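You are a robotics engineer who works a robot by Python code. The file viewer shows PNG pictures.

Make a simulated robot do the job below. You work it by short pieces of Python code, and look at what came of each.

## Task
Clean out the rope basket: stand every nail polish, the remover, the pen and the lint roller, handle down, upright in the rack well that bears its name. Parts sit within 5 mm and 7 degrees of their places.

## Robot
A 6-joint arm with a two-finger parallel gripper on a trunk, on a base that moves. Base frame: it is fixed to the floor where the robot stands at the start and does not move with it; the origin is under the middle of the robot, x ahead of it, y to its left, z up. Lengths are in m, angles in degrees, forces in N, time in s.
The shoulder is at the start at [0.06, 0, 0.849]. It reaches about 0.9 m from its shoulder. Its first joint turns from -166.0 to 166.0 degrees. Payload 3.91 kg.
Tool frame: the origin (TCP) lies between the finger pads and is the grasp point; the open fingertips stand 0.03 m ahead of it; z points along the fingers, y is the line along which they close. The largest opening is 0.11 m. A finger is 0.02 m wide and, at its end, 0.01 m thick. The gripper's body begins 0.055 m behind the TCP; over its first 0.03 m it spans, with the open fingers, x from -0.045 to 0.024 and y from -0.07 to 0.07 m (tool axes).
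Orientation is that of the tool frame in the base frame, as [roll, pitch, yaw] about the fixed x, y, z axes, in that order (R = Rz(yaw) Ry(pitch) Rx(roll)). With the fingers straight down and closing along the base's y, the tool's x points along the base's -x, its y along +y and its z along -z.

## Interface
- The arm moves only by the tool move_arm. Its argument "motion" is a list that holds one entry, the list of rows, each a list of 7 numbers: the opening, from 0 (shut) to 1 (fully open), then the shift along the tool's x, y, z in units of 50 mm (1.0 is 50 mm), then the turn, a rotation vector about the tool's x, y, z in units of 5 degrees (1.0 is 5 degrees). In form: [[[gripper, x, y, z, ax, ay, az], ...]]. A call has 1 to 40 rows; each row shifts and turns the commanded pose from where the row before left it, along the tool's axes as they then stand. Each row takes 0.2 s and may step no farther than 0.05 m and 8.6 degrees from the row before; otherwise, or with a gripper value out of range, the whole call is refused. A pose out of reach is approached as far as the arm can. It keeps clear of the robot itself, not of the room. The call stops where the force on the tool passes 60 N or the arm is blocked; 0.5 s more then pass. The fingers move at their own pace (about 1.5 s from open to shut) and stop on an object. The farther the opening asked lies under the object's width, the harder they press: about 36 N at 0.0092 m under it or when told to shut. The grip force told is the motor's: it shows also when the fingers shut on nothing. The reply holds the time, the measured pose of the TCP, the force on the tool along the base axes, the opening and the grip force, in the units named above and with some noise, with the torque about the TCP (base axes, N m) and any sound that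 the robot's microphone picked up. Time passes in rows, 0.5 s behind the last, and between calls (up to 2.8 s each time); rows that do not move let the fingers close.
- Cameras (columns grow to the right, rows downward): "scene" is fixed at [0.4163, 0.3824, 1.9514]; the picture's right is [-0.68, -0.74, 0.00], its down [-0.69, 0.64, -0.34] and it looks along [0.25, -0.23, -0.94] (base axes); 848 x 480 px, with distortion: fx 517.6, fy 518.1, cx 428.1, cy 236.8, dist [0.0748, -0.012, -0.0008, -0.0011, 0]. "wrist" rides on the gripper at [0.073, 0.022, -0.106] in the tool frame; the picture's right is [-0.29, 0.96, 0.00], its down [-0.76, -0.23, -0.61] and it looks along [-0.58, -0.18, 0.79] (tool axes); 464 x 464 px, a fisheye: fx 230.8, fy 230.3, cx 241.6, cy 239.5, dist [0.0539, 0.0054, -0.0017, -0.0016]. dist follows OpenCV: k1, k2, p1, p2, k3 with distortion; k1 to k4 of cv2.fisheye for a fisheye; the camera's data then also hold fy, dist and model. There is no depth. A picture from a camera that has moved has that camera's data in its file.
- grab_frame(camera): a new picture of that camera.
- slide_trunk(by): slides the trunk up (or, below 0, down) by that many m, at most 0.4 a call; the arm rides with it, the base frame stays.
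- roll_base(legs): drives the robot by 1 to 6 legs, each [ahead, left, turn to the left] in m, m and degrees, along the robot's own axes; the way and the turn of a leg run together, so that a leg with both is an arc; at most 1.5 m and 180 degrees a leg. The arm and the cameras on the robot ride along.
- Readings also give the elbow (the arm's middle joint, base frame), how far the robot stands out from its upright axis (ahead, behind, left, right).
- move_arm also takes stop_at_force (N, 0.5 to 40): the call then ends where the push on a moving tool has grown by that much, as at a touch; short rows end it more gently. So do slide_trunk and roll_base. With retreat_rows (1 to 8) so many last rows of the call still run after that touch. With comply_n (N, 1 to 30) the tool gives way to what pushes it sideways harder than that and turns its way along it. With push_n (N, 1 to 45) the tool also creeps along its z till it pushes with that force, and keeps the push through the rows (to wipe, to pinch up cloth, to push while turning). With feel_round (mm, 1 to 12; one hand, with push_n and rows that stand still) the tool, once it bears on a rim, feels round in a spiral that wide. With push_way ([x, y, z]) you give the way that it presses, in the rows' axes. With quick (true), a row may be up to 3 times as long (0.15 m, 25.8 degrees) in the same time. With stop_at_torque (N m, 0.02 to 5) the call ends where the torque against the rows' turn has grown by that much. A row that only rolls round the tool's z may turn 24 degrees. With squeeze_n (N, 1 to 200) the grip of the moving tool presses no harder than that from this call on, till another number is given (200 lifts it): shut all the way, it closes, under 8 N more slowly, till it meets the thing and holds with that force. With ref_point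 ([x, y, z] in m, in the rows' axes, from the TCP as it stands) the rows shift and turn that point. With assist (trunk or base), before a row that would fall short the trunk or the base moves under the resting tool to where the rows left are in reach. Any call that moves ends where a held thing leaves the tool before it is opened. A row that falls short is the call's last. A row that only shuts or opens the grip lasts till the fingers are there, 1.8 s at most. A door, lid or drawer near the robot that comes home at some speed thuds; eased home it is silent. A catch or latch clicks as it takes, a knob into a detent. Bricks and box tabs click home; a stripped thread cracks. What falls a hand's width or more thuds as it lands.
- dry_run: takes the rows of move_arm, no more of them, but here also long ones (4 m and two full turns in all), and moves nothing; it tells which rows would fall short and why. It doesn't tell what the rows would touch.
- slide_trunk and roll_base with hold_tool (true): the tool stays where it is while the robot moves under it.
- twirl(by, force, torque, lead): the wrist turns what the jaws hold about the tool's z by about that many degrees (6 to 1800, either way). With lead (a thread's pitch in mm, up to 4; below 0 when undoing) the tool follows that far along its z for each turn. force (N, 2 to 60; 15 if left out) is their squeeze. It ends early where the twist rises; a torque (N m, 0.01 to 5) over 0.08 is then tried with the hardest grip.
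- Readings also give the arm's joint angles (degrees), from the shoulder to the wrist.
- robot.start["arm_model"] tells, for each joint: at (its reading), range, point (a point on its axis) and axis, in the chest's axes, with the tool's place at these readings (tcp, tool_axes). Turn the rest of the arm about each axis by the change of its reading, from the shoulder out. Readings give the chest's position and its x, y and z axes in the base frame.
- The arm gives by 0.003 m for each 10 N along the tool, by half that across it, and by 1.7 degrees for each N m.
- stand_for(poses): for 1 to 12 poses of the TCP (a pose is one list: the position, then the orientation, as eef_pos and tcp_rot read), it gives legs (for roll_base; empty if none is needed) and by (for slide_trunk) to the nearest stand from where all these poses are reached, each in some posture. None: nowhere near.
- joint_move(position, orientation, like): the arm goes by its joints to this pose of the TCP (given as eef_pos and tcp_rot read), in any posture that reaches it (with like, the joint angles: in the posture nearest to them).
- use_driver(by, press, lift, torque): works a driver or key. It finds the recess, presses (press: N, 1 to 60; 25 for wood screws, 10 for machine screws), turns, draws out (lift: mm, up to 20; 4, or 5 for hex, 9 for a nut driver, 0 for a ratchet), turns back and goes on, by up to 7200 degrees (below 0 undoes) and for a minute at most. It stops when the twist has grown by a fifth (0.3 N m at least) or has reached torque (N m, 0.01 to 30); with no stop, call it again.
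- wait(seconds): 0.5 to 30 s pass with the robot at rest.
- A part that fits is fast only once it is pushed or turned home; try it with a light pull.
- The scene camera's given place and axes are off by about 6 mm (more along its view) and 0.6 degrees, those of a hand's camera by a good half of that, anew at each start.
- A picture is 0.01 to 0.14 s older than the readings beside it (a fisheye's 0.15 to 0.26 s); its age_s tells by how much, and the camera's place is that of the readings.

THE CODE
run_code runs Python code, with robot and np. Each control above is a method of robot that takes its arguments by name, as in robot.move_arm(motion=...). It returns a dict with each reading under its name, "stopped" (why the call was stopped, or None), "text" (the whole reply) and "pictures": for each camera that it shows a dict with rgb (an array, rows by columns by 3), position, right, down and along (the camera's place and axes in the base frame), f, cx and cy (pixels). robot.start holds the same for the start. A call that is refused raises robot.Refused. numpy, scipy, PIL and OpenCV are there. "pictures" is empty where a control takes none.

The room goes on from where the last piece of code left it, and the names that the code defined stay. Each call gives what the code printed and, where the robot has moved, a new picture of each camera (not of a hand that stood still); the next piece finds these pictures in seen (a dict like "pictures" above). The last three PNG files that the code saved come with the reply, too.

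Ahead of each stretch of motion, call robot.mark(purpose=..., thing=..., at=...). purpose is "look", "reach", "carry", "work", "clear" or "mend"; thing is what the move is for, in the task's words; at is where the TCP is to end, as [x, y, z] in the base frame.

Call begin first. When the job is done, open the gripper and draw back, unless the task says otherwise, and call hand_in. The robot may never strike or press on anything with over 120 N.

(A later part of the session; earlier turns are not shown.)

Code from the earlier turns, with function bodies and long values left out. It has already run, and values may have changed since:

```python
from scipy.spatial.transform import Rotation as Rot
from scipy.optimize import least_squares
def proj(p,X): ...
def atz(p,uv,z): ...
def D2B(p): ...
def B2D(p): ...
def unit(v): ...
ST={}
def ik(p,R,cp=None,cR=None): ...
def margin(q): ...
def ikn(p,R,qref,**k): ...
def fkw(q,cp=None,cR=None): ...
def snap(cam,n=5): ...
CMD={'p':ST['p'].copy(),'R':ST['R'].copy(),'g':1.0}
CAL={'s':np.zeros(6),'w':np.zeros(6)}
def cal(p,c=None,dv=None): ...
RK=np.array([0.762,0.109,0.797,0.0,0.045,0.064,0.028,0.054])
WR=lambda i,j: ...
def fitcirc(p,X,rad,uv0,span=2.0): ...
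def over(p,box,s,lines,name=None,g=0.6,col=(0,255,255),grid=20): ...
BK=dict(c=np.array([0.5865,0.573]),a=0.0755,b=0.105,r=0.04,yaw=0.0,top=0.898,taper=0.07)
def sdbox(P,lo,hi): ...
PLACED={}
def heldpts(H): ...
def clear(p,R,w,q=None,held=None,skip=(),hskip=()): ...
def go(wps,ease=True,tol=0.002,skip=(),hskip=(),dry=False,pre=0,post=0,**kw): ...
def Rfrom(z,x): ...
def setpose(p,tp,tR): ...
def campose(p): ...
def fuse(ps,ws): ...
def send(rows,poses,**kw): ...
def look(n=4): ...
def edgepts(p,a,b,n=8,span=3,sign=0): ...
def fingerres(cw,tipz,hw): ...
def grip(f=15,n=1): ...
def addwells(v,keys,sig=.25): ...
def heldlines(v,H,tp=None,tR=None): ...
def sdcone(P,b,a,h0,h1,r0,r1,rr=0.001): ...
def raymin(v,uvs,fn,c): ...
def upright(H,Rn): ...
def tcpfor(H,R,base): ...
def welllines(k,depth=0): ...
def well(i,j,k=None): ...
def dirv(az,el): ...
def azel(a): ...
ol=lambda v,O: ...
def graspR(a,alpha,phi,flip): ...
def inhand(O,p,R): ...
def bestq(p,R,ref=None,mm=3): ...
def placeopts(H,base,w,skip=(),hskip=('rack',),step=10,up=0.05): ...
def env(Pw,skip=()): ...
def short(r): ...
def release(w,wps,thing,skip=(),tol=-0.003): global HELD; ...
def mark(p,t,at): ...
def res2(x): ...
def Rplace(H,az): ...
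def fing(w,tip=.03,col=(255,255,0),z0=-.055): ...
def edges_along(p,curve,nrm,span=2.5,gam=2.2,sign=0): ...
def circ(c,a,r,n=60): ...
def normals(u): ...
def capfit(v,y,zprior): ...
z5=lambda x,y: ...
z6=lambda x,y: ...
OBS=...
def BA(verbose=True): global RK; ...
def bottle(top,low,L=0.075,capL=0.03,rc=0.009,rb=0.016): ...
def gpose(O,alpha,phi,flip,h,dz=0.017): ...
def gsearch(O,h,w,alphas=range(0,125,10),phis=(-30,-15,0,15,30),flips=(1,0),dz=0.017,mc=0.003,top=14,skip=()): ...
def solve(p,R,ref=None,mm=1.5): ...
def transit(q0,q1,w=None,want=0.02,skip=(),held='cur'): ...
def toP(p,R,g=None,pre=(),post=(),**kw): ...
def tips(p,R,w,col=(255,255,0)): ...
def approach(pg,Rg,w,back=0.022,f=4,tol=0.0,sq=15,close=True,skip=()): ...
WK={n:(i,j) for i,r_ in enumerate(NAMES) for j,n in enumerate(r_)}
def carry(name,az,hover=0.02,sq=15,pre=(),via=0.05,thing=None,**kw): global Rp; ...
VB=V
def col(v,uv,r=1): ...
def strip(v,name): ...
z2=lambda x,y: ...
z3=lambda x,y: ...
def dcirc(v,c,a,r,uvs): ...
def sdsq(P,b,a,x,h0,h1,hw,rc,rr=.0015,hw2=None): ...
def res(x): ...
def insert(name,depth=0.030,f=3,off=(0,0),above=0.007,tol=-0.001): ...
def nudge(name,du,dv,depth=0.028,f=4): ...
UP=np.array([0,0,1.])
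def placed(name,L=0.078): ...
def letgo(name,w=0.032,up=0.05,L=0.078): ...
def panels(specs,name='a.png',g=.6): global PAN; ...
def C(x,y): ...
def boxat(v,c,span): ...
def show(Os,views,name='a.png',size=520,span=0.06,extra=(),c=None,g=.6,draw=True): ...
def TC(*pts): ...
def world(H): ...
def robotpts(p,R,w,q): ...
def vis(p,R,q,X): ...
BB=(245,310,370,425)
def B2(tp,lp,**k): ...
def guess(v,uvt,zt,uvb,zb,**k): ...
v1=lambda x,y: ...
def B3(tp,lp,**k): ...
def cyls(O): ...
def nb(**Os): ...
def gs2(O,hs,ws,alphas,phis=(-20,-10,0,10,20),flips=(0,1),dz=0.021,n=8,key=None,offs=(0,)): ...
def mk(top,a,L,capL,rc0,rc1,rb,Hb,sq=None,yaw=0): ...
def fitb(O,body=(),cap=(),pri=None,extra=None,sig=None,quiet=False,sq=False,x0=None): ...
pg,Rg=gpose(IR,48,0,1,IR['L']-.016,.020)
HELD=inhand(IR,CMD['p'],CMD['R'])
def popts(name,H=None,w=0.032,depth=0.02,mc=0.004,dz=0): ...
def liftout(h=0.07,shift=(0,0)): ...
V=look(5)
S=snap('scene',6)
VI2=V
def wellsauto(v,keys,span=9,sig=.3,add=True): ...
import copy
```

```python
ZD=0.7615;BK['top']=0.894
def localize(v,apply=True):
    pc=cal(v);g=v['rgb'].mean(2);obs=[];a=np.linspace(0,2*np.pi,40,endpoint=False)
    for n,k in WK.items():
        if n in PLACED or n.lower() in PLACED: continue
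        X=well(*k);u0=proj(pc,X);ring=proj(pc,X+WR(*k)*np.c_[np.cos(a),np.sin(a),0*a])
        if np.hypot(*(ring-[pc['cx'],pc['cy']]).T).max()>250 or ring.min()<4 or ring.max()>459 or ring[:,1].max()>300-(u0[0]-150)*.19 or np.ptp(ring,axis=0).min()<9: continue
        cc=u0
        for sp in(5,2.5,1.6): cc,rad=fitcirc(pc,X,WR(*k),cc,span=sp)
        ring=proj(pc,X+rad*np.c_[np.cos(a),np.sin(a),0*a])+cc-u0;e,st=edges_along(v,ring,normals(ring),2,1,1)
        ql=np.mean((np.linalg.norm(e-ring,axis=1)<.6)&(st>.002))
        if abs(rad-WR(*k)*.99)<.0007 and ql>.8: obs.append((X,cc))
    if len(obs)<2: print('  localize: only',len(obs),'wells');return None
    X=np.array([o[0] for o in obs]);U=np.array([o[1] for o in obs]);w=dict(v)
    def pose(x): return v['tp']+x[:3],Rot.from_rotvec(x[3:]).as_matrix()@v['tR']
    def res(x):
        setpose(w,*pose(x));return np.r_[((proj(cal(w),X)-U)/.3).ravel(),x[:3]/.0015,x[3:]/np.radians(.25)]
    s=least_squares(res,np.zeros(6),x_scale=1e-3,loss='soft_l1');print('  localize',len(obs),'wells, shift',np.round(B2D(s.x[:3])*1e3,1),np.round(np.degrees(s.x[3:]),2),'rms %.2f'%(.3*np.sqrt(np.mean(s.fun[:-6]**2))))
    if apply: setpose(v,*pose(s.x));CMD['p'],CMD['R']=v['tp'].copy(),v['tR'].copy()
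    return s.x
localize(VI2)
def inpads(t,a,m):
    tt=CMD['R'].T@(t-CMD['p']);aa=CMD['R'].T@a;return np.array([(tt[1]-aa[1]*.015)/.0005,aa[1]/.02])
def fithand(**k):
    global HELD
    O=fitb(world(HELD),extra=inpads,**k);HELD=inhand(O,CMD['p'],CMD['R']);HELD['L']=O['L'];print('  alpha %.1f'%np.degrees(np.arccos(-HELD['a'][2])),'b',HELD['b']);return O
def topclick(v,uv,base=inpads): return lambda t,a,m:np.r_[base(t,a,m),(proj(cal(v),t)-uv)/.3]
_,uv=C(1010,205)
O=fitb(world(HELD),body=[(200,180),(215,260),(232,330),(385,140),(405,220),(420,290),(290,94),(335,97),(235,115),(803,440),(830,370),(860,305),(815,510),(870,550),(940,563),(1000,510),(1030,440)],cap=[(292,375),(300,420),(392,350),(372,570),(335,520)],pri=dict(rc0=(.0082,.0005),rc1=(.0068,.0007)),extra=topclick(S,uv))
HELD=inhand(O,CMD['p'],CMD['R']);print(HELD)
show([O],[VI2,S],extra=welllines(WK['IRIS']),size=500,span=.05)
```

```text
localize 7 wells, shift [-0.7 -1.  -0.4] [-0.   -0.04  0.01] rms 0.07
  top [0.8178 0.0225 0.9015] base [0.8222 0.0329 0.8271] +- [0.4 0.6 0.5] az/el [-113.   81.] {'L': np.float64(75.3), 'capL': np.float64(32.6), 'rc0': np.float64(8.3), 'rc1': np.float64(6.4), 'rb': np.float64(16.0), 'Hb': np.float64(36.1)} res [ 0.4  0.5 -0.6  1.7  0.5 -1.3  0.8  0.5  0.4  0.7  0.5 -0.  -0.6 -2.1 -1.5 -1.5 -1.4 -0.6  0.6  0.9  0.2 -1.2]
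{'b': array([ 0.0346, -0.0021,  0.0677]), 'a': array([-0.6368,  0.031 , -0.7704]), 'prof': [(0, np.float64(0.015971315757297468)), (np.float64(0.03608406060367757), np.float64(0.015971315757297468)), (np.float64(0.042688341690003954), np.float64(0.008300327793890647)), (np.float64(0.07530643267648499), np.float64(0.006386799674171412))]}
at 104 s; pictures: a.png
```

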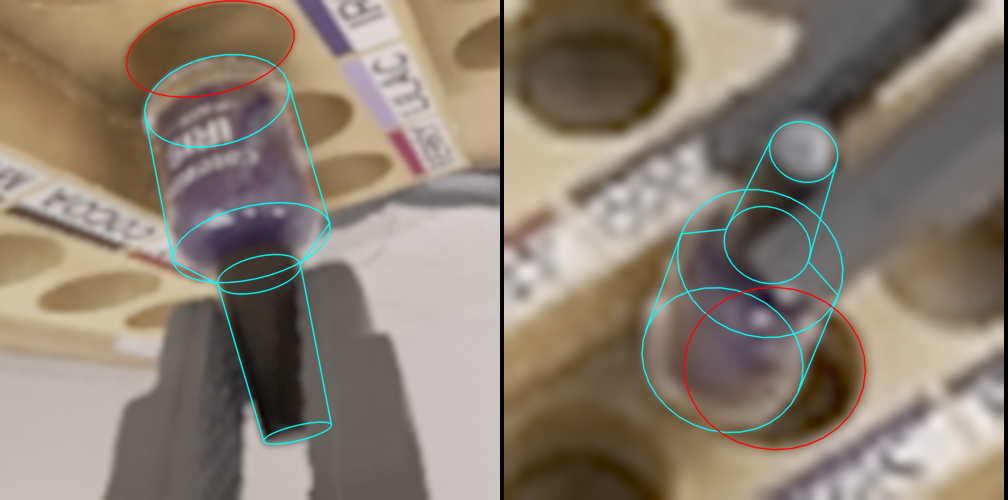

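```python
d=insert('IRIS',tol=-0.003)
V=look(3);S=snap('scene',6)
def basketview(S,Vs=(),s=6.4):
    panels([(S,BB,s,[])]+[(v,boxat(v,D2B([.586,.575,.8]),.115),None,[]) for v in ()])
bx=boxat(V,well(*WK['IRIS'])+UP*.02,.05);panels([(V,bx,400/(bx[2]-bx[0]),welllines(WK['IRIS'])),(S,BB,6,[])])
```

```text
rows 11 clear 0.0082 rack finger row 11 jmargin 39
t106 D[0.8172 0.0082 0.8746] err[  2.    1.3 -23.5] w0.0149 gf13 F[1.8, -0.5, 0.5] T[0.0, 0.0, 0.0] q[  30   60   77   44   63 -129] STOP: stopped in row 10: the force on the tool changed by as much as was asked; the commanded pose now lies on the row's line, as far along as the tool got
  base rel. well [ 0.0022  0.0014 -0.0201]
at 107 s; pictures: scene, wrist, a.png
```

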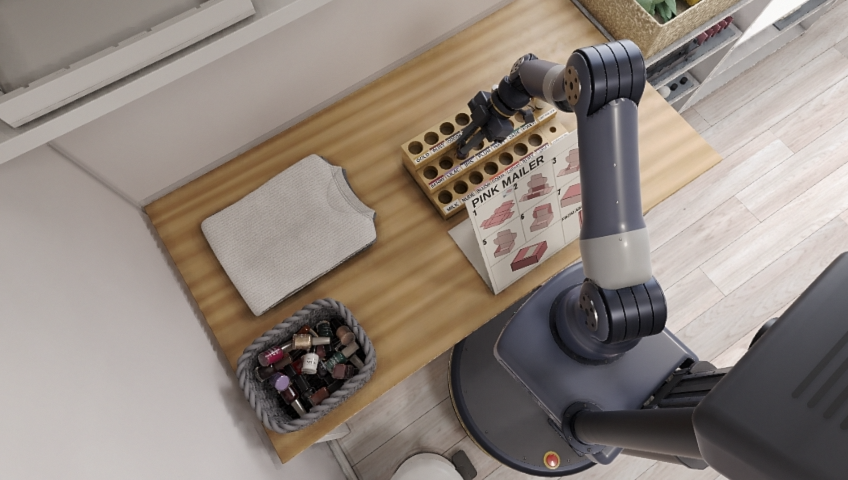

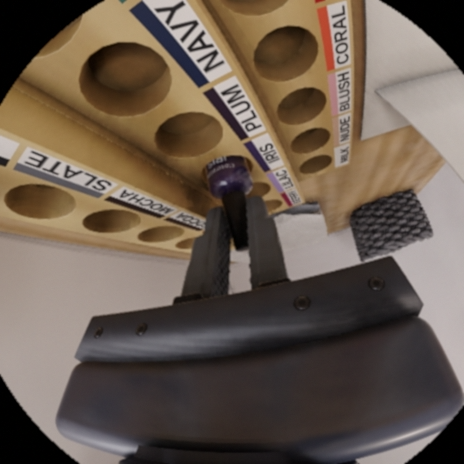

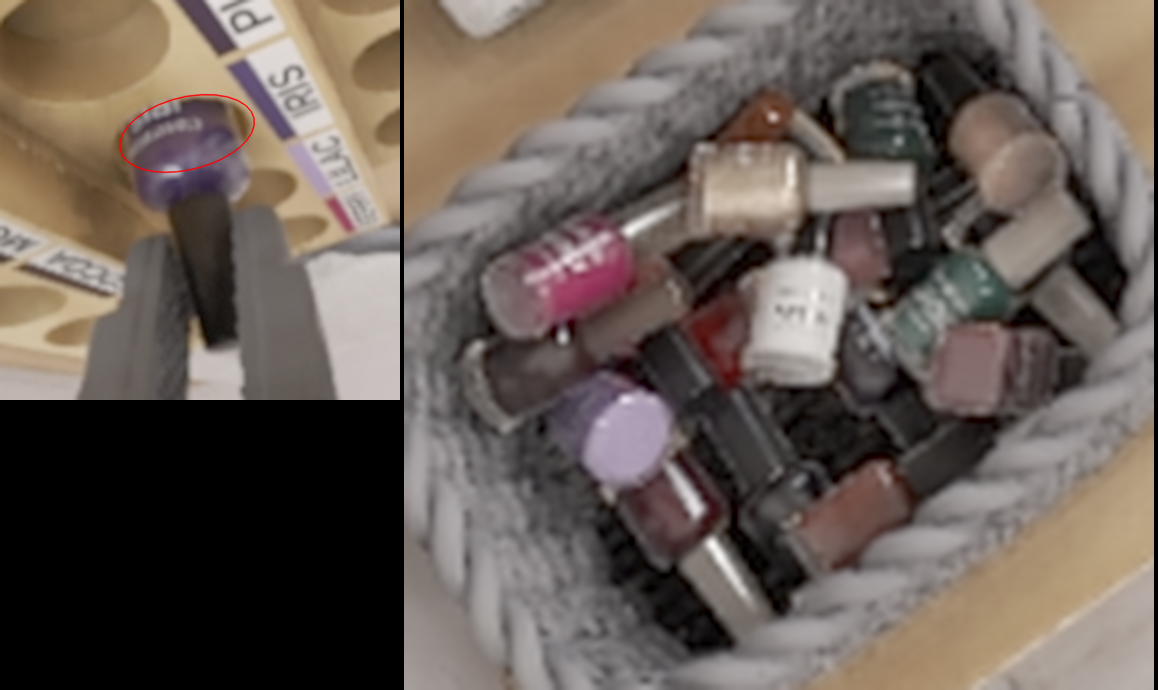

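```python
def letgo(name,w=0.026,up=0.05,L=0.078):
    z=CMD['R'][:,2];p=CMD['p'].copy();placed(name,L)
    return release(w,[dict(p=p-z*0.012+UP*0.012,v=0.015),dict(p=p-z*0.025+UP*up,v=0.03)],name+' nail polish',skip=(name,))
def G2(ct,zt,cb,zb,L=.075,**k):
    (v,ut),(_,ub)=C(*ct),C(*cb);k={**dict(capL=.033,rc=.008,rb=.0155),**k};return bottle(atz(cal(v),ut,zt),atz(cal(v),ub,zb),L=L,**k)
def pregrasp(O,alpha,phi,flip,h,name,back=0.06,w=0.04,dz=0.02):
    global pg,Rg
    pg,Rg=gpose(O,alpha,phi,flip,h,dz);mark('reach',name,pg)
    pp=pg-Rg[:,2]*back
    if pp[2]<0.925:
        hi=pp+UP*(0.93-pp[2]);return toP(hi,Rg,g=w/.11,post=[dict(p=pp,v=.025)])
    return toP(pp,Rg,g=w/.11)
G=G2((914,185),.825,(692,190),.84);gsearch(G,.057,.026,top=4)
r=letgo('IRIS')
pregrasp(G,80,0,0,.057,'GOLD nail polish')
V=look(5);show([G],[V,S],size=700,span=.075)
```

```text
top [0.6081 0.5201 0.825 ] base [0.6468 0.5826 0.8398] az/el [-122.  -11.] len 0.076
alpha 90 f1/15:12 f0/0:9 f0/15:16
alpha 100 f1/15:16 f1/30:4 f0/0:8 f0/15:16 f0/30:12
alpha 110 f1/15:17 f1/30:14 f0/15:10 f0/30:17
alpha 120 f1/15:9 f1/30:15 f0/30:10
  clear 0.0041 rack finger row 1
t108 D[ 0.8125 -0.0088  0.9439] err[-2.7 -0.8  0.1] w0.0258 gf0 F[-1.0, 0.6, -0.1] T[0.01, 0.02, 0.01] q[  32   52   77   41   70 -124]
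  rows 17 clear 0.0184 basket finger row 15 jmargin 46
t113 D[0.6019 0.5106 0.9011] err[-0.1  0.3 -2. ] w0.0395 gf0 F[1.3, 1.2, 0.8] T[-0.02, -0.02, 0.02] q[-50  47  91   1  22  -1]
at 113 s; pictures: scene, wrist, a.png
```

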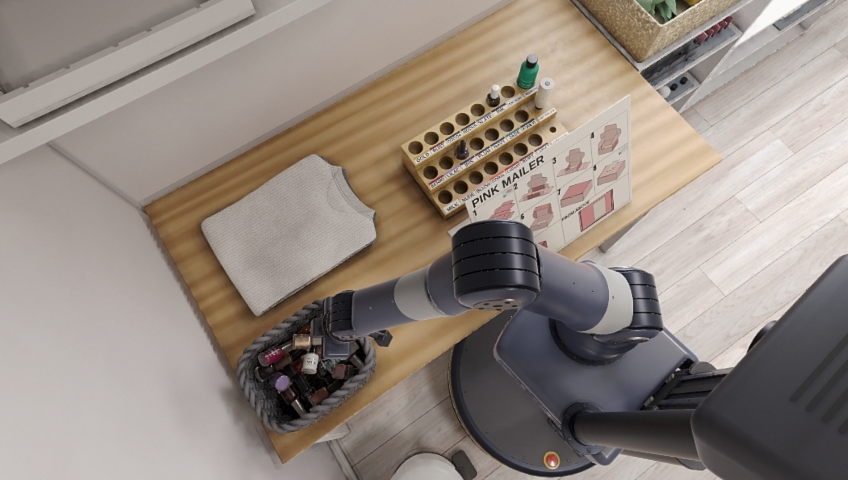

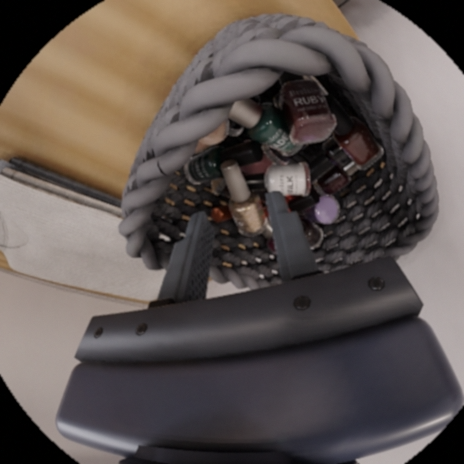

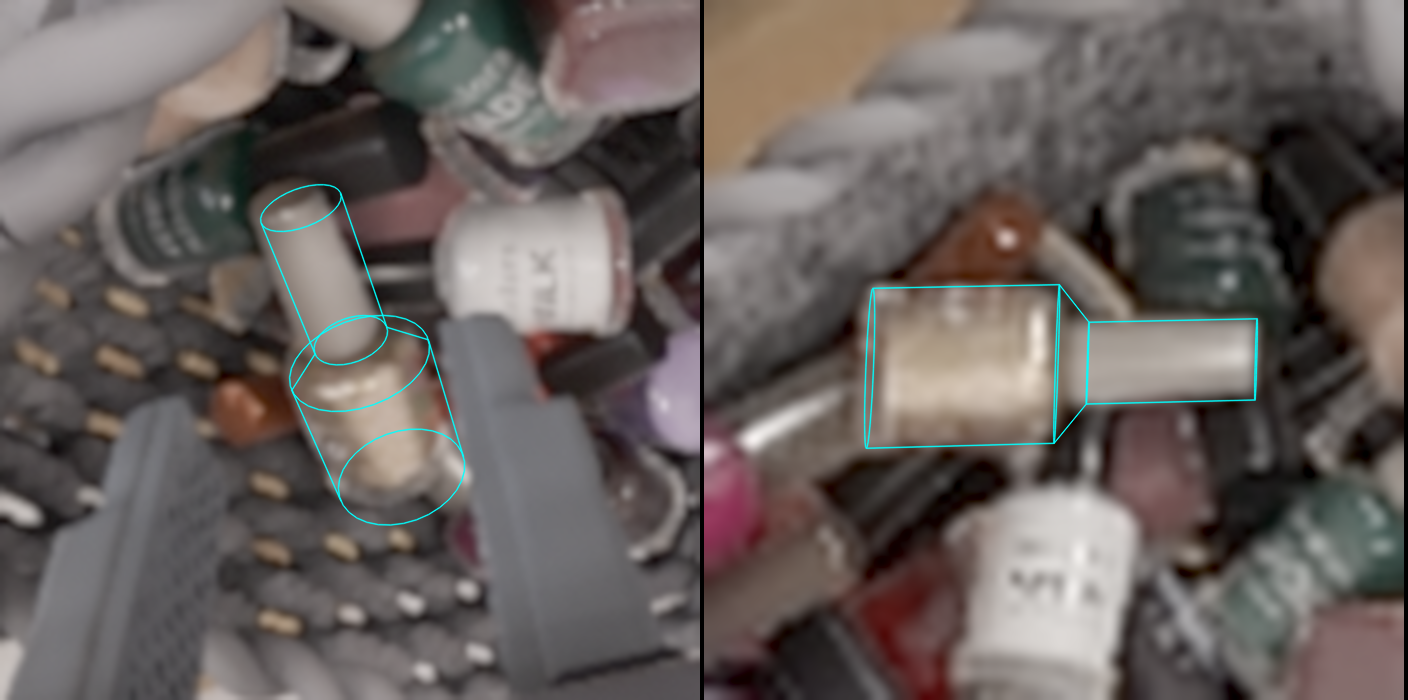

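```python
VG=V
RND=dict(L=(.0755,.002),capL=(.033,.002),rc0=(.0083,.0006),rc1=(.0066,.0006),rb=(.0155,.0007),Hb=(.036,.003))
G=fitb(G,body=[(292,392),(325,470),(420,345),(450,450),(385,502),(900,287),(1030,287),(900,445),(1030,440),(862,370)],cap=[(265,250),(305,345),(345,245),(375,315),(285,183),(1110,322),(1230,322),(1110,403),(1230,398),(1257,360)],pri=RND)
gsearch(G,.057,.026,alphas=range(70,110,5),phis=(-10,0,5,10,20),top=4)
for al in(80,85,90):
    p,R=gpose(G,al,8,0,.057,.02);popts('GOLD',inhand(G,p,R),w=.026)
```

```text
top [0.6098 0.5196 0.8207] base [0.6492 0.5833 0.8324] +- [0.7 0.7 1.3] az/el [-122.   -9.] {'L': np.float64(75.8), 'capL': np.float64(33.4), 'rc0': np.float64(8.4), 'rc1': np.float64(6.9), 'rb': np.float64(15.3), 'Hb': np.float64(36.0)} res [ 0.   1.  -0.7 -0.2  0.  -0.4 -1.3  0.7  0.5  0.1  1.9  0.9 -1.3 -0.7  0.2 -1.5 -1.   1.   2.  -0.1]
alpha 80 f0/5:5
alpha 85 f1/20:7 f0/5:10 f0/10:11
alpha 90 f1/10:8 f1/20:11 f0/0:5 f0/5:11 f0/10:13 f0/20:10
alpha 95 f1/10:13 f1/20:13 f0/0:3 f0/5:8 f0/10:12 f0/20:13
GOLD -90:26/v23 -80:26/v20 -70:26/v18 -60:26/v18 -50:26/v12 -40:26/v10 -30:17/v17
GOLD -90:27/v29 -80:27/v24 -70:27/v21 -60:27/v19 -50:26/v18 -40:25/v17 -30:18/v20
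GOLD -90:26/v35 -80:26/v29 -70:26/v25 -60:25/v21 -50:19/v18 -40:18/v15 -30:18/v15
at 113 s; pictures: none, as the robot has not moved
```

```python
pg,Rg=gpose(G,83,6,0,.055,.020)
r=approach(pg,Rg,0.027,sq=20)
HELD=inhand(G,CMD['p'],CMD['R'])
def held_ok(lo=0.011,hi=0.036): return lo<ST['w']<hi and ST['r']['gripper_force']>8
if held_ok():
    r=carry('GOLD',-80,0.014,sq=20,pre=liftout(0.1,(-.012,.005)))
    V=look(5);S=snap('scene',6);localize(V);show([world(HELD)],[V,S],extra=welllines(WK['GOLD']),size=650,span=.055)
```

```text
rows 11 clear 0.0121 basket finger row 11 jmargin 60
t116 D[0.6143 0.5325 0.8427] err[-1.9 -0.8 -0.4] w0.0275 gf0 F[0.6, -0.8, -0.3] T[-0.05, -0.03, -0.02] q[-52  58  81 -15  27  15]
  left to go 0.0001
t117 D[0.6149 0.5345 0.8429] err[-0.3  1.4 -0. ] w0.0148 gf21 F[0.2, 0.4, -0.4] T[0.02, 0.01, 0.01] q[-52  58  80 -15  28  15] mean force: [0.13, 0.17, 0.13]
  rows 23 clear -0.0032 basket held row 1 jmargin 17
Traceback (most recent call last):
  File "code77", line 7, in <module>
    r=carry('GOLD',-80,0.014,sq=20,pre=liftout(0.1,(-.012,.005)))
  File "code54", line 5, in carry
    return toP(tcpfor(HELD,Rp,wl+[0,0,hover+via]),Rp,pre=pre,post=[dict(p=tcpfor(HELD,Rp,wl+[0,0,hover]),v=.02)],squeeze_n=sq,**kw)
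  File "code49", line 30, in toP
    return go(list(pre)+w+list(post),**kw)
  File "code16", line 83, in go
    if c[0]<tol: raise ValueError('collision')
                 ^^^^^^^^^^^^^^^^^^^^^^^^^^^^^
ValueError: collision
at 117 s; pictures: scene, wrist
```

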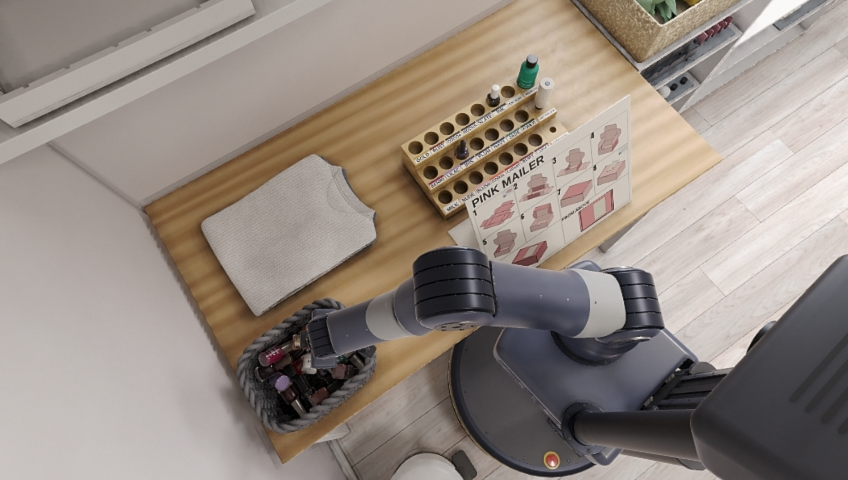

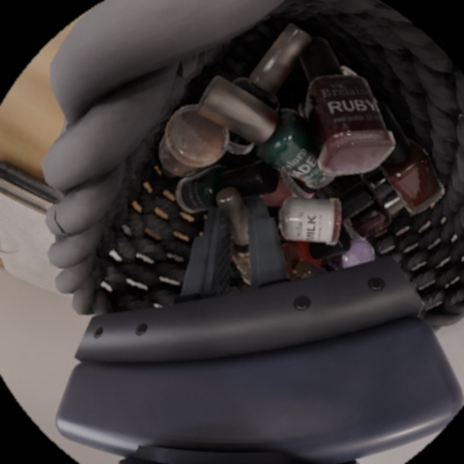

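```python
VG2=look(3)
def pathclear(q,g,skip=(),hskip=(),held=None):
    out=[];q=np.vstack([ikn(CMD['p'],CMD['R'],q[0]),q]);g=np.r_[g[0],g]
    c0=clear(CMD['p'],CMD['R'],ST['w'],q[0],held,skip,hskip);p0=CMD['p']
    for i in range(1,len(q)):
        for f in(.33,.67,1):
            qq=q[i-1]+(q[i]-q[i-1])*f;p,R=fkw(qq)[:2]
            c=clear(p,R,max(g[i]*.11,ST['w'] if held else 0),qq,held,skip,hskip)
            if c0[0]<.003 and c[1]==c0[1] and c[0]>c0[0]-.001 and np.linalg.norm(p-p0)<.07: continue
            out.append(c+(i,))
    return min(out) if out else (0.003,'start','contact',0)
r=carry('GOLD',-80,0.014,sq=20,pre=liftout(0.1,(-.012,.0)))
V=look(5);S=snap('scene',6);localize(V);show([world(HELD)],[V,S],extra=welllines(WK['GOLD']),size=650,span=.055)
```

```text
rows 23 clear 0.0140 rack held row 23 jmargin 17
t122 D[0.8776 0.132  0.9184] err[-0.4 -2.3 -0. ] w0.0147 gf21 F[-0.1, 0.4, -0.6] T[0.03, -0.04, -0.02] q[-19  79  53 -73  98 -46]
  localize 7 wells, shift [ 0.  -1.8  1.5] [-0.12 -0.06 -0.14] rms 0.07
at 122 s; pictures: scene, wrist, a.png
```

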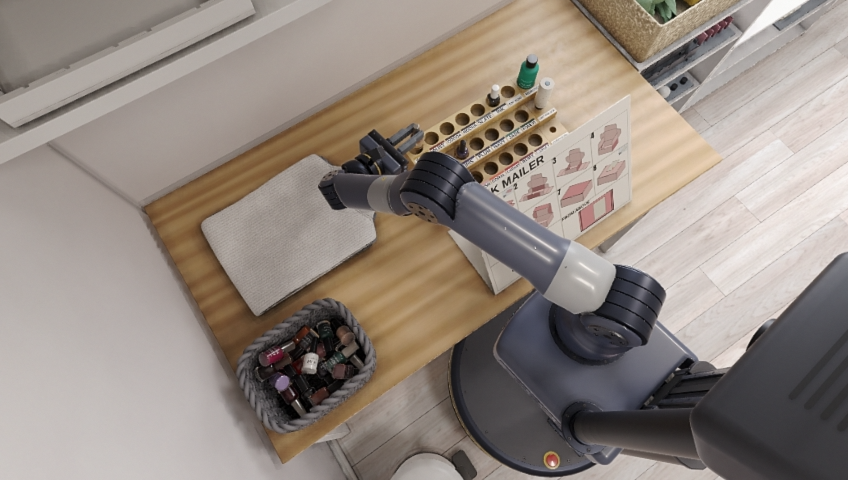

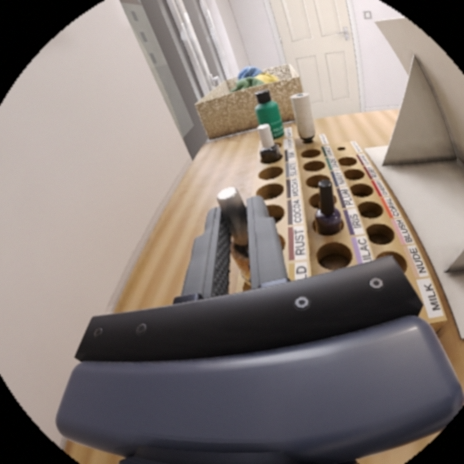

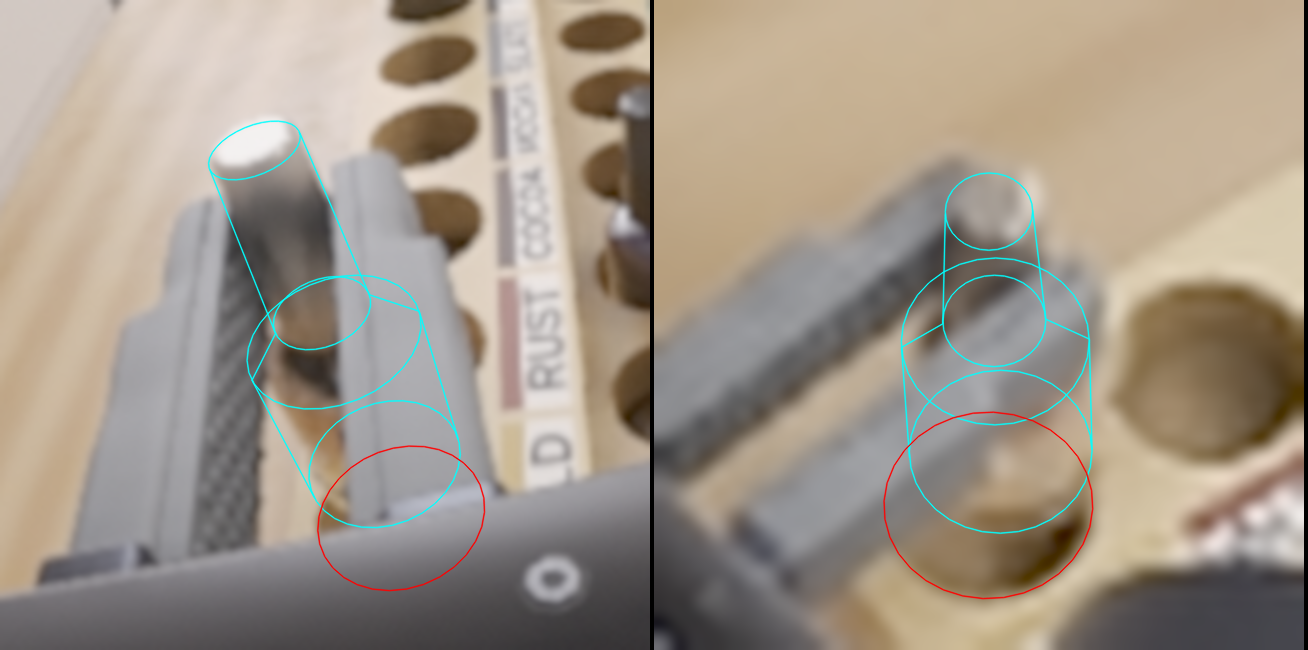

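```python
show([world(HELD)],[V,S],size=650,span=.045,draw=False,g=1.2)
```

```text
at 122 s; pictures: a.png
```

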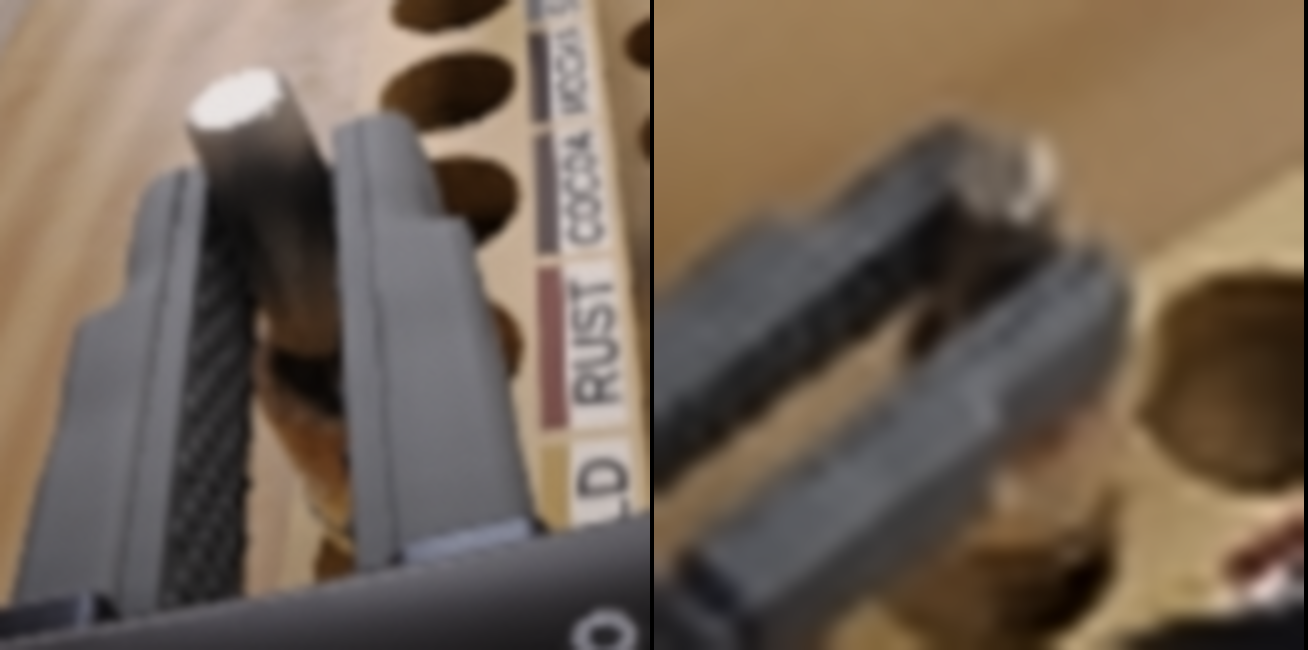

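```python
_,uv=C(1003,175)
pr={k:(v,.0005) for k,v in dict(L=.0756,capL=.0333,rc0=.0084,rc1=.0067,rb=.0155,Hb=.036).items()}
O=fitb(world(HELD),body=[(262,412),(292,465),(318,515),(345,550),(905,345),(1112,480),(1085,520),(1030,545),(970,540)],cap=[(188,130),(205,175),(292,95),(325,165),(245,67),(290,350)],pri=pr,extra=topclick(S,uv),sig=(.003,.05))
H0=HELD;HELD=inhand(O,CMD['p'],CMD['R']);print(H0['b'],H0['a'],HELD['b'],HELD['a'])
d=insert('GOLD')
V=look(3);S=snap('scene',6)
bx=boxat(V,well(*WK['GOLD'])+UP*.02,.05);panels([(V,bx,400/(bx[2]-bx[0]),welllines(WK['GOLD'])),(S,BB,6,[])])
```

```text
top [0.8821 0.1103 0.938 ] base [0.8821 0.1104 0.8625] +- [0.6 0.9 0.9] az/el [-37.  90.] {'L': np.float64(75.6), 'capL': np.float64(33.8), 'rc0': np.float64(8.6), 'rc1': np.float64(6.5), 'rb': np.float64(13.8), 'Hb': np.float64(36.0)} res [-0.1 -0.8 -0.8  1.9 -0.   0.3 -0.5 -1.  -0.7 -0.  -0.1 -0.6 -0.5  0.9  2.1]
[-0.055  -0.0007  0.0267] [ 0.9927  0.0009 -0.1209] [-0.0541 -0.0007  0.0282] [ 0.993  -0.0012 -0.118 ]
  rows 11 clear 0.0141 rack finger row 11 jmargin 17
t125 D[0.8772 0.1381 0.8842] err[  0.4   6.6 -35.3] w0.0147 gf21 F[-0.3, -0.1, 0.5] T[-0.02, 0.04, 0.0] q[-20  83  49 -73  98 -45] STOP: stopped in row 9: the force on the tool changed by as much as was asked; the commanded pose now lies on the row's line, as far along as the tool got
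  base rel. well [-0.0003  0.0021 -0.0195]
at 125 s; pictures: scene, wrist, a.png
```

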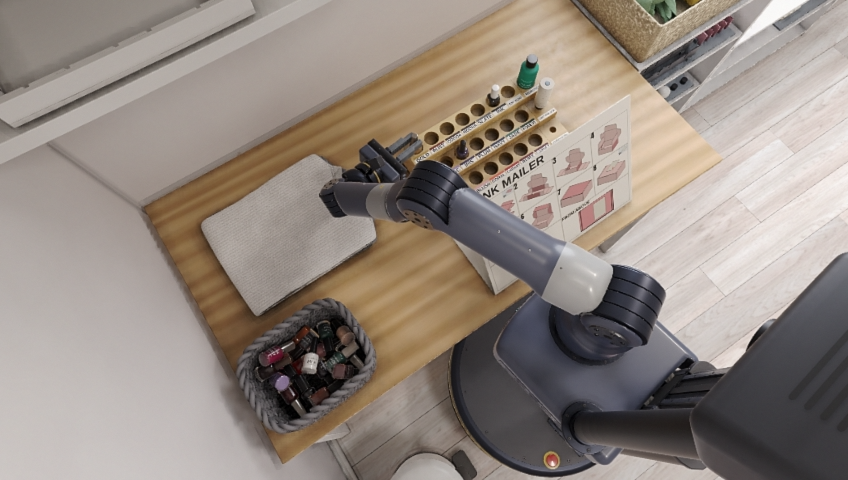

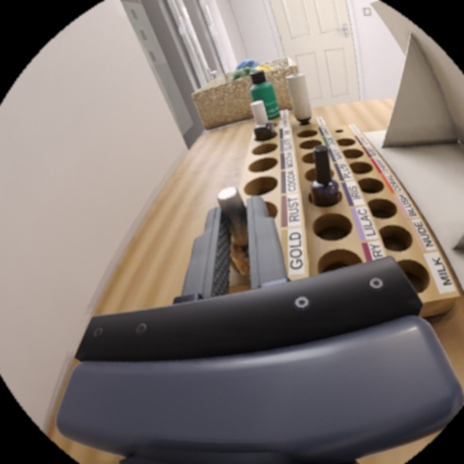

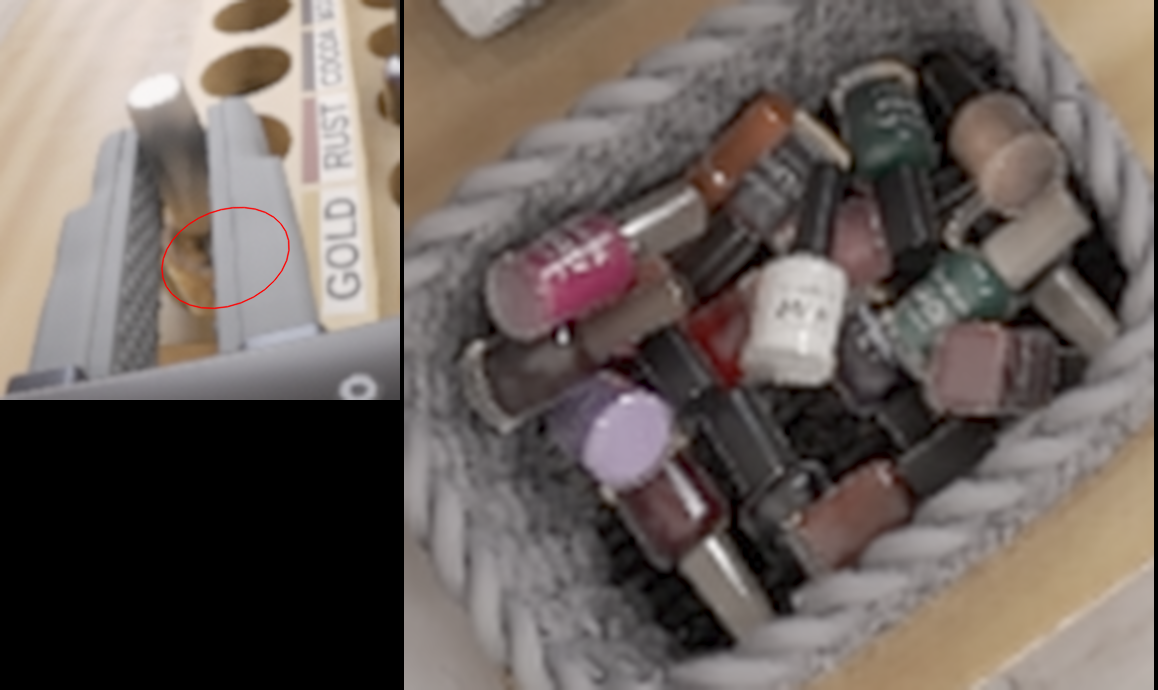

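```python
_env0=env
def env(Pw,skip=()):
    E=_env0(Pw,skip)
    if 'chest' not in skip:
        Pc=(Pw-ST['cp'])@ST['cR'];d=np.minimum(sdbox(Pc,[-.25,-.10,-.24],[.165,.19,-.16]),sdbox(Pc,[-.3,-.10,-1],[-.03,.19,.7]))
        E['chest']=np.where(np.linalg.norm(Pc-[.06,0,0],axis=-1)<.2,1,d)
    return E
def standpose(H,u,v,az,tau):
    R=Rplace(H,az);ax=np.cross(R[:,2],-UP);ax=unit(ax) if np.linalg.norm(ax)>1e-6 else R[:,1]
    R=Rot.from_rotvec(ax*np.radians(tau)).as_matrix()@R
    return tcpfor(H,R,D2B([u,v,ZD+H['prof'][0][1]*np.sin(np.radians(abs(tau)))])),R
def standopts(H,w,taus=(0,6,12),mc=.005,show_=True):
    out=[]
    for tau in taus:
        for u,v in[(.51,.30),(.51,.37),(.56,.26),(.56,.34),(.62,.24),(.62,.30),(.62,.37),(.69,.24),(.69,.32),(.69,.38),(.72,.21)]:
            s=[]
            for az in range(-180,180,15):
                p,R=standpose(H,u,v,az,tau);q=bestq(p,R,mm=4)
                if q is None: continue
                pb=p-R[:,2]*.03+UP*.03;q2=bestq(pb,R,mm=2)
                if q2 is None or bestq(p+UP*.06,R,mm=2) is None: continue
                c=min(clear(p,R,w,q),clear(pb,R,w,q2))
                if c[0]>mc: s.append('%d:%.0f'%(az,c[0]*1e3));out.append((tau,u,v,az,c[0],q))
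            if s and show_: print('  tau',tau,(u,v),' '.join(s))
        if out: break
    return out
M=G2((828,165),.800,(790,362),.822)
for h,al in((.028,88),(.055,97)):
    gsearch(M,h,.042 if h<.04 else .026,alphas=range(80,120,5),phis=(-10,0,10),top=2)
    p,R=gpose(M,al,0,0,h,.02);print(h,al);standopts(inhand(M,p,R),.042 if h<.04 else .026)
```

```text
top [0.6376 0.5441 0.8   ] base [0.5803 0.5871 0.8221] az/el [-37. -17.] len 0.075
alpha 95 f0/10:4
alpha 100 f0/0:4 f0/10:14
0.028 88
  tau 0 (0.51, 0.3) -15:9
  tau 0 (0.51, 0.37) -15:11 0:15
alpha 110 f0/10:3
alpha 115 f0/10:8
0.055 97
  tau 0 (0.51, 0.3) -15:7
  tau 0 (0.51, 0.37) -15:7 0:16 15:7
at 125 s; pictures: none, as the robot has not moved
```

```python
def laypose(H,c,az,lift=0.0):
    """tool pose that lays the held bottle level; c: (u,v) of its cap grip point"""
    a=dirv(az,0);at=H['a'];yt=unit(np.array([0,1.,0])-at*at[1]);best=None
    for s in(1,-1):
        y=s*np.cross(UP,a);R=np.c_[a,y,np.cross(a,y)]@np.c_[at,yt,np.cross(at,yt)].T
        if best is None or R[2,2]<best[2,2]: best=R
    rb=H['prof'][0][1];b=D2B([c[0],c[1],ZD+rb+lift])-a*(H['prof'][-1][0]-.019)
    return tcpfor(H,best,b),best,dict(H,b=b,a=a)
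def layopts(H,w,q0,alpha=32,n=6,mc=.004):
    out=[]
    for c in[(.56,.28),(.56,.35),(.62,.24),(.62,.30),(.62,.36),(.68,.24),(.68,.30),(.68,.36),(.72,.27)]:
        for az in range(-180,180,15):
            p,R,O=laypose(H,c,az);O['prof']=H['prof']
            s=[q for q in ik(p,R) if margin(q)>5 and q[4]>10]
            if not s: continue
            q=s[0];p2,R2=gpose(O,alpha,0,1,H['prof'][-1][0]-.019,.018);p2=p2+UP*.001
            s=[x for x in ik(p2,R2) if margin(x)>5 and x[4]>10]
            if not s: continue
            q2=s[0];sk=('desk',)
            cl=min(clear(p,R,w,q,H,sk),clear(p2,R2,.03,q2,None,sk),clear(p2-R2[:,2]*.03+UP*.01,R2,.04,q2,None,sk))
            if cl[0]<.012: continue
            cost=np.abs(q-q0).max()+np.abs(q2-q).max()+.3*np.abs(q2[3:]-[-45,55,100]).max()
            out.append((cost,c,az,cl,np.round(q),np.round(q2)))
    out.sort(key=lambda o:o[0])
    for o in out[:n]: print('  %.0f'%o[0],o[1],o[2],'%.3f %s %s'%o[3],o[4],o[5])
    return out
gsearch(M,.024,.042,alphas=range(95,125,5),phis=(-10,0,10),flips=(1,),top=4)
p,R=gpose(M,112,3,1,.024,.02);o=layopts(inhand(M,p,R),.042,solve(p,R))
r=letgo('GOLD')
pregrasp(M,112,3,1,.024,'MILK nail polish',w=.05)
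V=look(5);show([M],[V,S],size=700,span=.075)
```

```text
alpha 105 f1/10:9
alpha 110 f1/0:5 f1/10:15
alpha 115 f1/0:11 f1/10:21
alpha 120 f1/-10:7 f1/0:15 f1/10:16
  194 (0.56, 0.35) -30 0.017 basket body [-61.  56. 105. -47.  30. 142.] [-17.  74.  84.  47.  72.  19.]
  198 (0.62, 0.3) -30 0.017 sweater body [-48.  56. 108. -58.  26. 142.] [-9. 76. 76. 39. 79. 20.]
  207 (0.56, 0.35) -15 0.035 basket body [-61.  55. 111. -64.  25. 145.] [-21.  76.  76.  37.  79.  19.]
  215 (0.62, 0.36) 0 0.020 sweater body [-51.  56. 109. -81.  19. 138.] [-23.  83.  54.  26.  96.  21.]
  228 (0.62, 0.3) -15 0.017 sweater body [-47.  55. 114. -81.  21. 149.] [-13.  78.  69.  30.  86.  19.]
  244 (0.56, 0.35) 0 0.045 basket body [-59.  55. 116. -89.  20. 155.] [-26.  78.  69.  28.  87.  18.]
  clear 0.0260 rack finger row 1
t126 D[0.8734 0.1624 0.9373] err[ 0.5 -0.2  0.1] w0.0256 gf0 F[-0.3, -1.3, 0.1] T[-0.03, -0.02, -0.02] q[-22  77  52 -72 101 -48]
  rows 25 clear 0.0268 GOLD finger row 1 jmargin 15
t132 D[0.5899 0.5738 0.894 ] err[-1.  -0.4 -0.6] w0.0499 gf0 F[0.0, 0.4, 0.2] T[0.0, -0.02, 0.03] q[-56  59  63  -6  56 106]
at 132 s; pictures: scene, wrist, a.png
```

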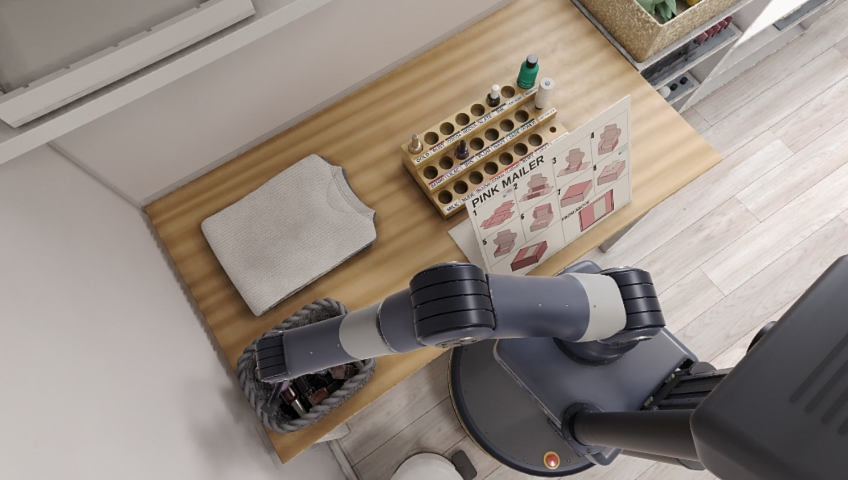

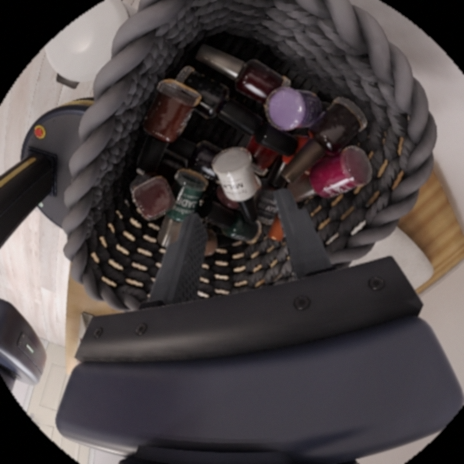

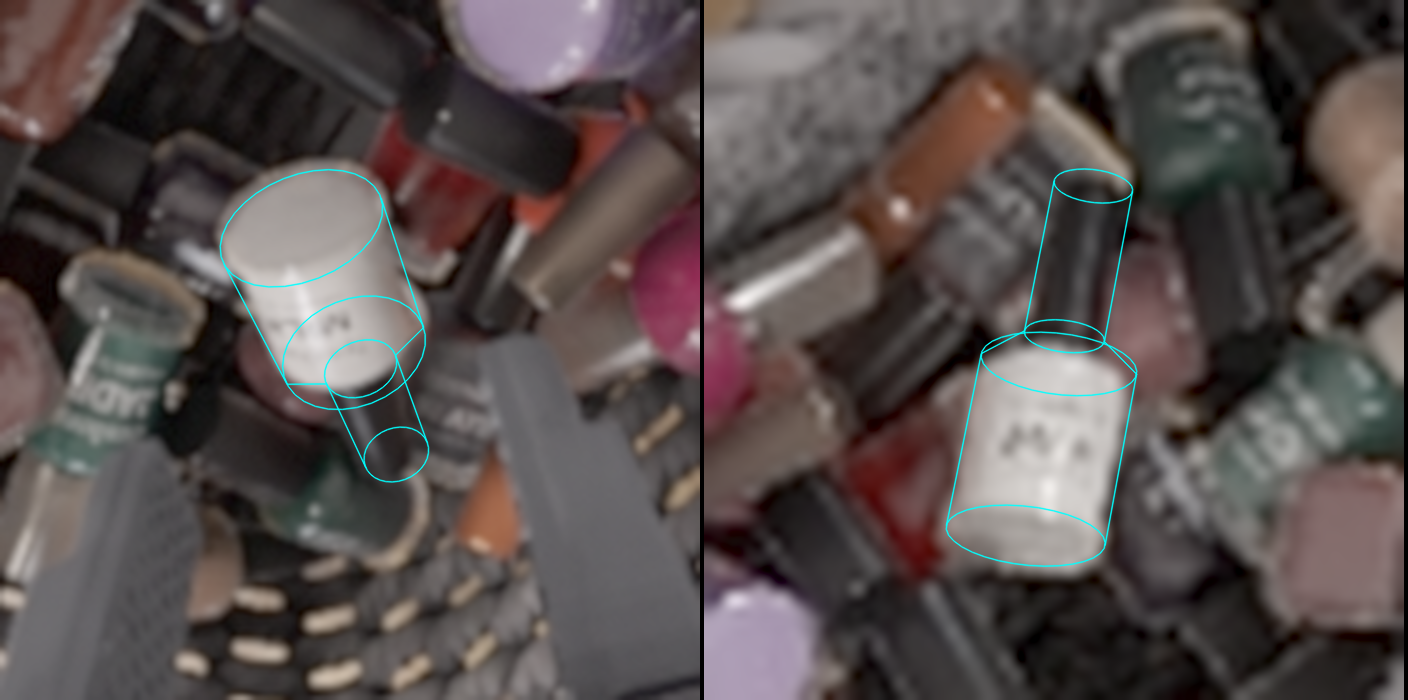

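```python
VMK=V
M=fitb(M,body=[(222,260),(265,345),(385,195),(420,300),(300,158),(225,215),(975,385),(948,510),(1135,400),(1112,530),(1025,575)],cap=[(345,420),(415,400),(395,482),(1040,260),(1120,260),(1092,175)],pri=RND,quiet=True)
pg,Rg=gpose(M,110,4,1,.022,.02)
r=approach(pg,Rg,0.043,sq=15)
HELD=inhand(M,CMD['p'],CMD['R'])
def layopts(H,w,q0,alpha=32,n=8,mc=.008):
    out=[]
    for c in[(u,v) for u in(.54,.58,.62,.66,.70,.73) for v in(.22,.26,.30,.34,.38)]:
        for az in range(-180,180,15):
            p,R,O=laypose(H,c,az)
            s=[q for q in ik(p,R) if margin(q)>5 and q[4]>8]
            if not s: continue
            q=s[0];p2,R2=gpose(O,alpha,0,1,H['prof'][-1][0]-.019,.018);p2=p2+UP*.001
            s=[x for x in ik(p2,R2) if margin(x)>5 and abs(x[3])<120]
            if not s: continue
            q2=s[0];sk=('desk',)
            cl=clear(p2,R2,.03,q2,None,sk)
            if cl[0]<mc: continue
            cl=min(cl,clear(p,R,w,q,H,sk),clear(p2-R2[:,2]*.03+UP*.01,R2,.04,q2,None,sk))
            if cl[0]<mc: continue
            cost=np.abs(q-q0).max()+np.abs(q2-q).max()+.7*min(np.abs(q2[3:]-[-45,55,100]).max(),np.abs(q2[3:]-[45,60,-120]).max(),np.abs(q2[3:]-[0,30,0]).max())-min(cl[0],.03)*500
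            out.append((cost,c,az,cl,np.round(q),np.round(q2)))
    out.sort(key=lambda o:o[0]);seen_=set()
    for o in out:
        if o[2] in seen_: continue
        seen_.add(o[2]);print('  %.0f'%o[0],o[1],o[2],'%.3f %s %s'%o[3],o[4],o[5])
        if len(seen_)>=n: break
    return out
o=layopts(HELD,.045,ST['q'],n=14)
```

```text
top [0.6377 0.5441 0.8018] base [0.5783 0.589  0.8195] +- [0.5 0.5 1.6] az/el [-37. -13.] {'L': np.float64(76.5), 'capL': np.float64(32.9), 'rc0': np.float64(8.6), 'rc1': np.float64(7.0), 'rb': np.float64(16.1), 'Hb': np.float64(36.0)} res 
  rows 10 clear 0.0180 basket body row 10 jmargin 53
t135 D[0.5904 0.5779 0.8499] err[  0.4   3.8 -44.5] w0.0433 gf0 F[-0.1, -0.8, 0.7] T[0.02, 0.02, 0.0] q[-57  64  63  -9  52 108] STOP: stopped in row 8: the force on the tool changed by as much as was asked; the commanded pose now lies on the row's line, as far along as the tool got
  left to go 0.0158
  182 (0.58, 0.34) -30 0.017 basket body [-57.  54. 106. -44.  29. 135.] [-15.  75.  81.  45.  74.  20.]
  186 (0.54, 0.38) -15 0.011 basket body [-65.  53. 107. -49.  27. 134.] [-25.  76.  76.  40.  78.  21.]
  193 (0.62, 0.38) 0 0.012 basket body [-52.  53. 107. -63.  19. 120.] [-25.  84.  51.  28.  97.  23.]
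  233 (0.62, 0.38) 15 0.015 basket body [-49.  52. 112. -87.  13. 127.] [-29.  87.  43.  19. 105.  17.]
  406 (0.54, 0.34) 135 0.011 basket body [ -24.   53.  108.   42.   30. -142.] [-70.  73.  89. -49.  69. -16.]
  415 (0.54, 0.34) 150 0.037 basket body [ -25.   55.  103.   31.   36. -144.] [-74.  72.  98. -62.  62. -11.]
  428 (0.54, 0.38) 165 0.022 basket body [ -32.   58.   93.   24.   44. -144.] [-77.  72.  99. -75.  60. -11.]
  469 (0.54, 0.38) -180 0.013 basket body [ -35.   59.   88.   18.   49. -151.] [-77.  72. 107. -94.  58.  -1.]
at 135 s; pictures: scene, wrist
```

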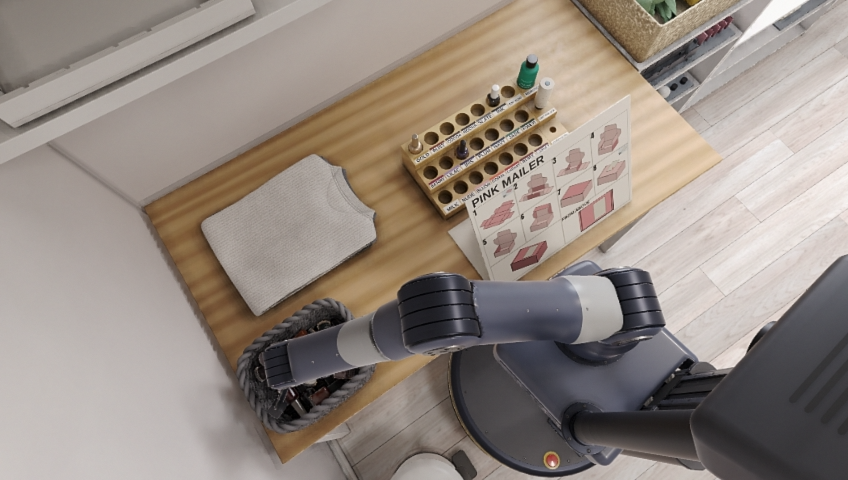

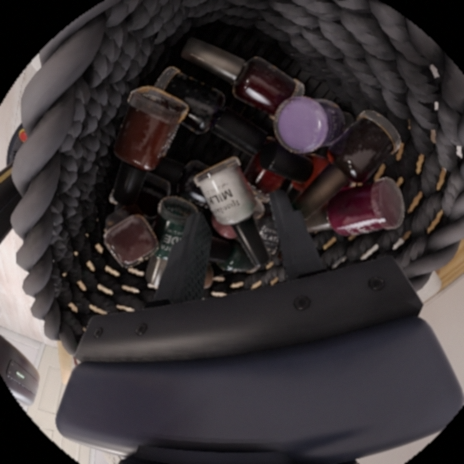

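```python
HELD=None;V=look(5);show([M],[V,VMK],size=700,span=.07,extra=tips(CMD['p'],CMD['R'],.043))
```

```text
at 135 s; pictures: a.png
```

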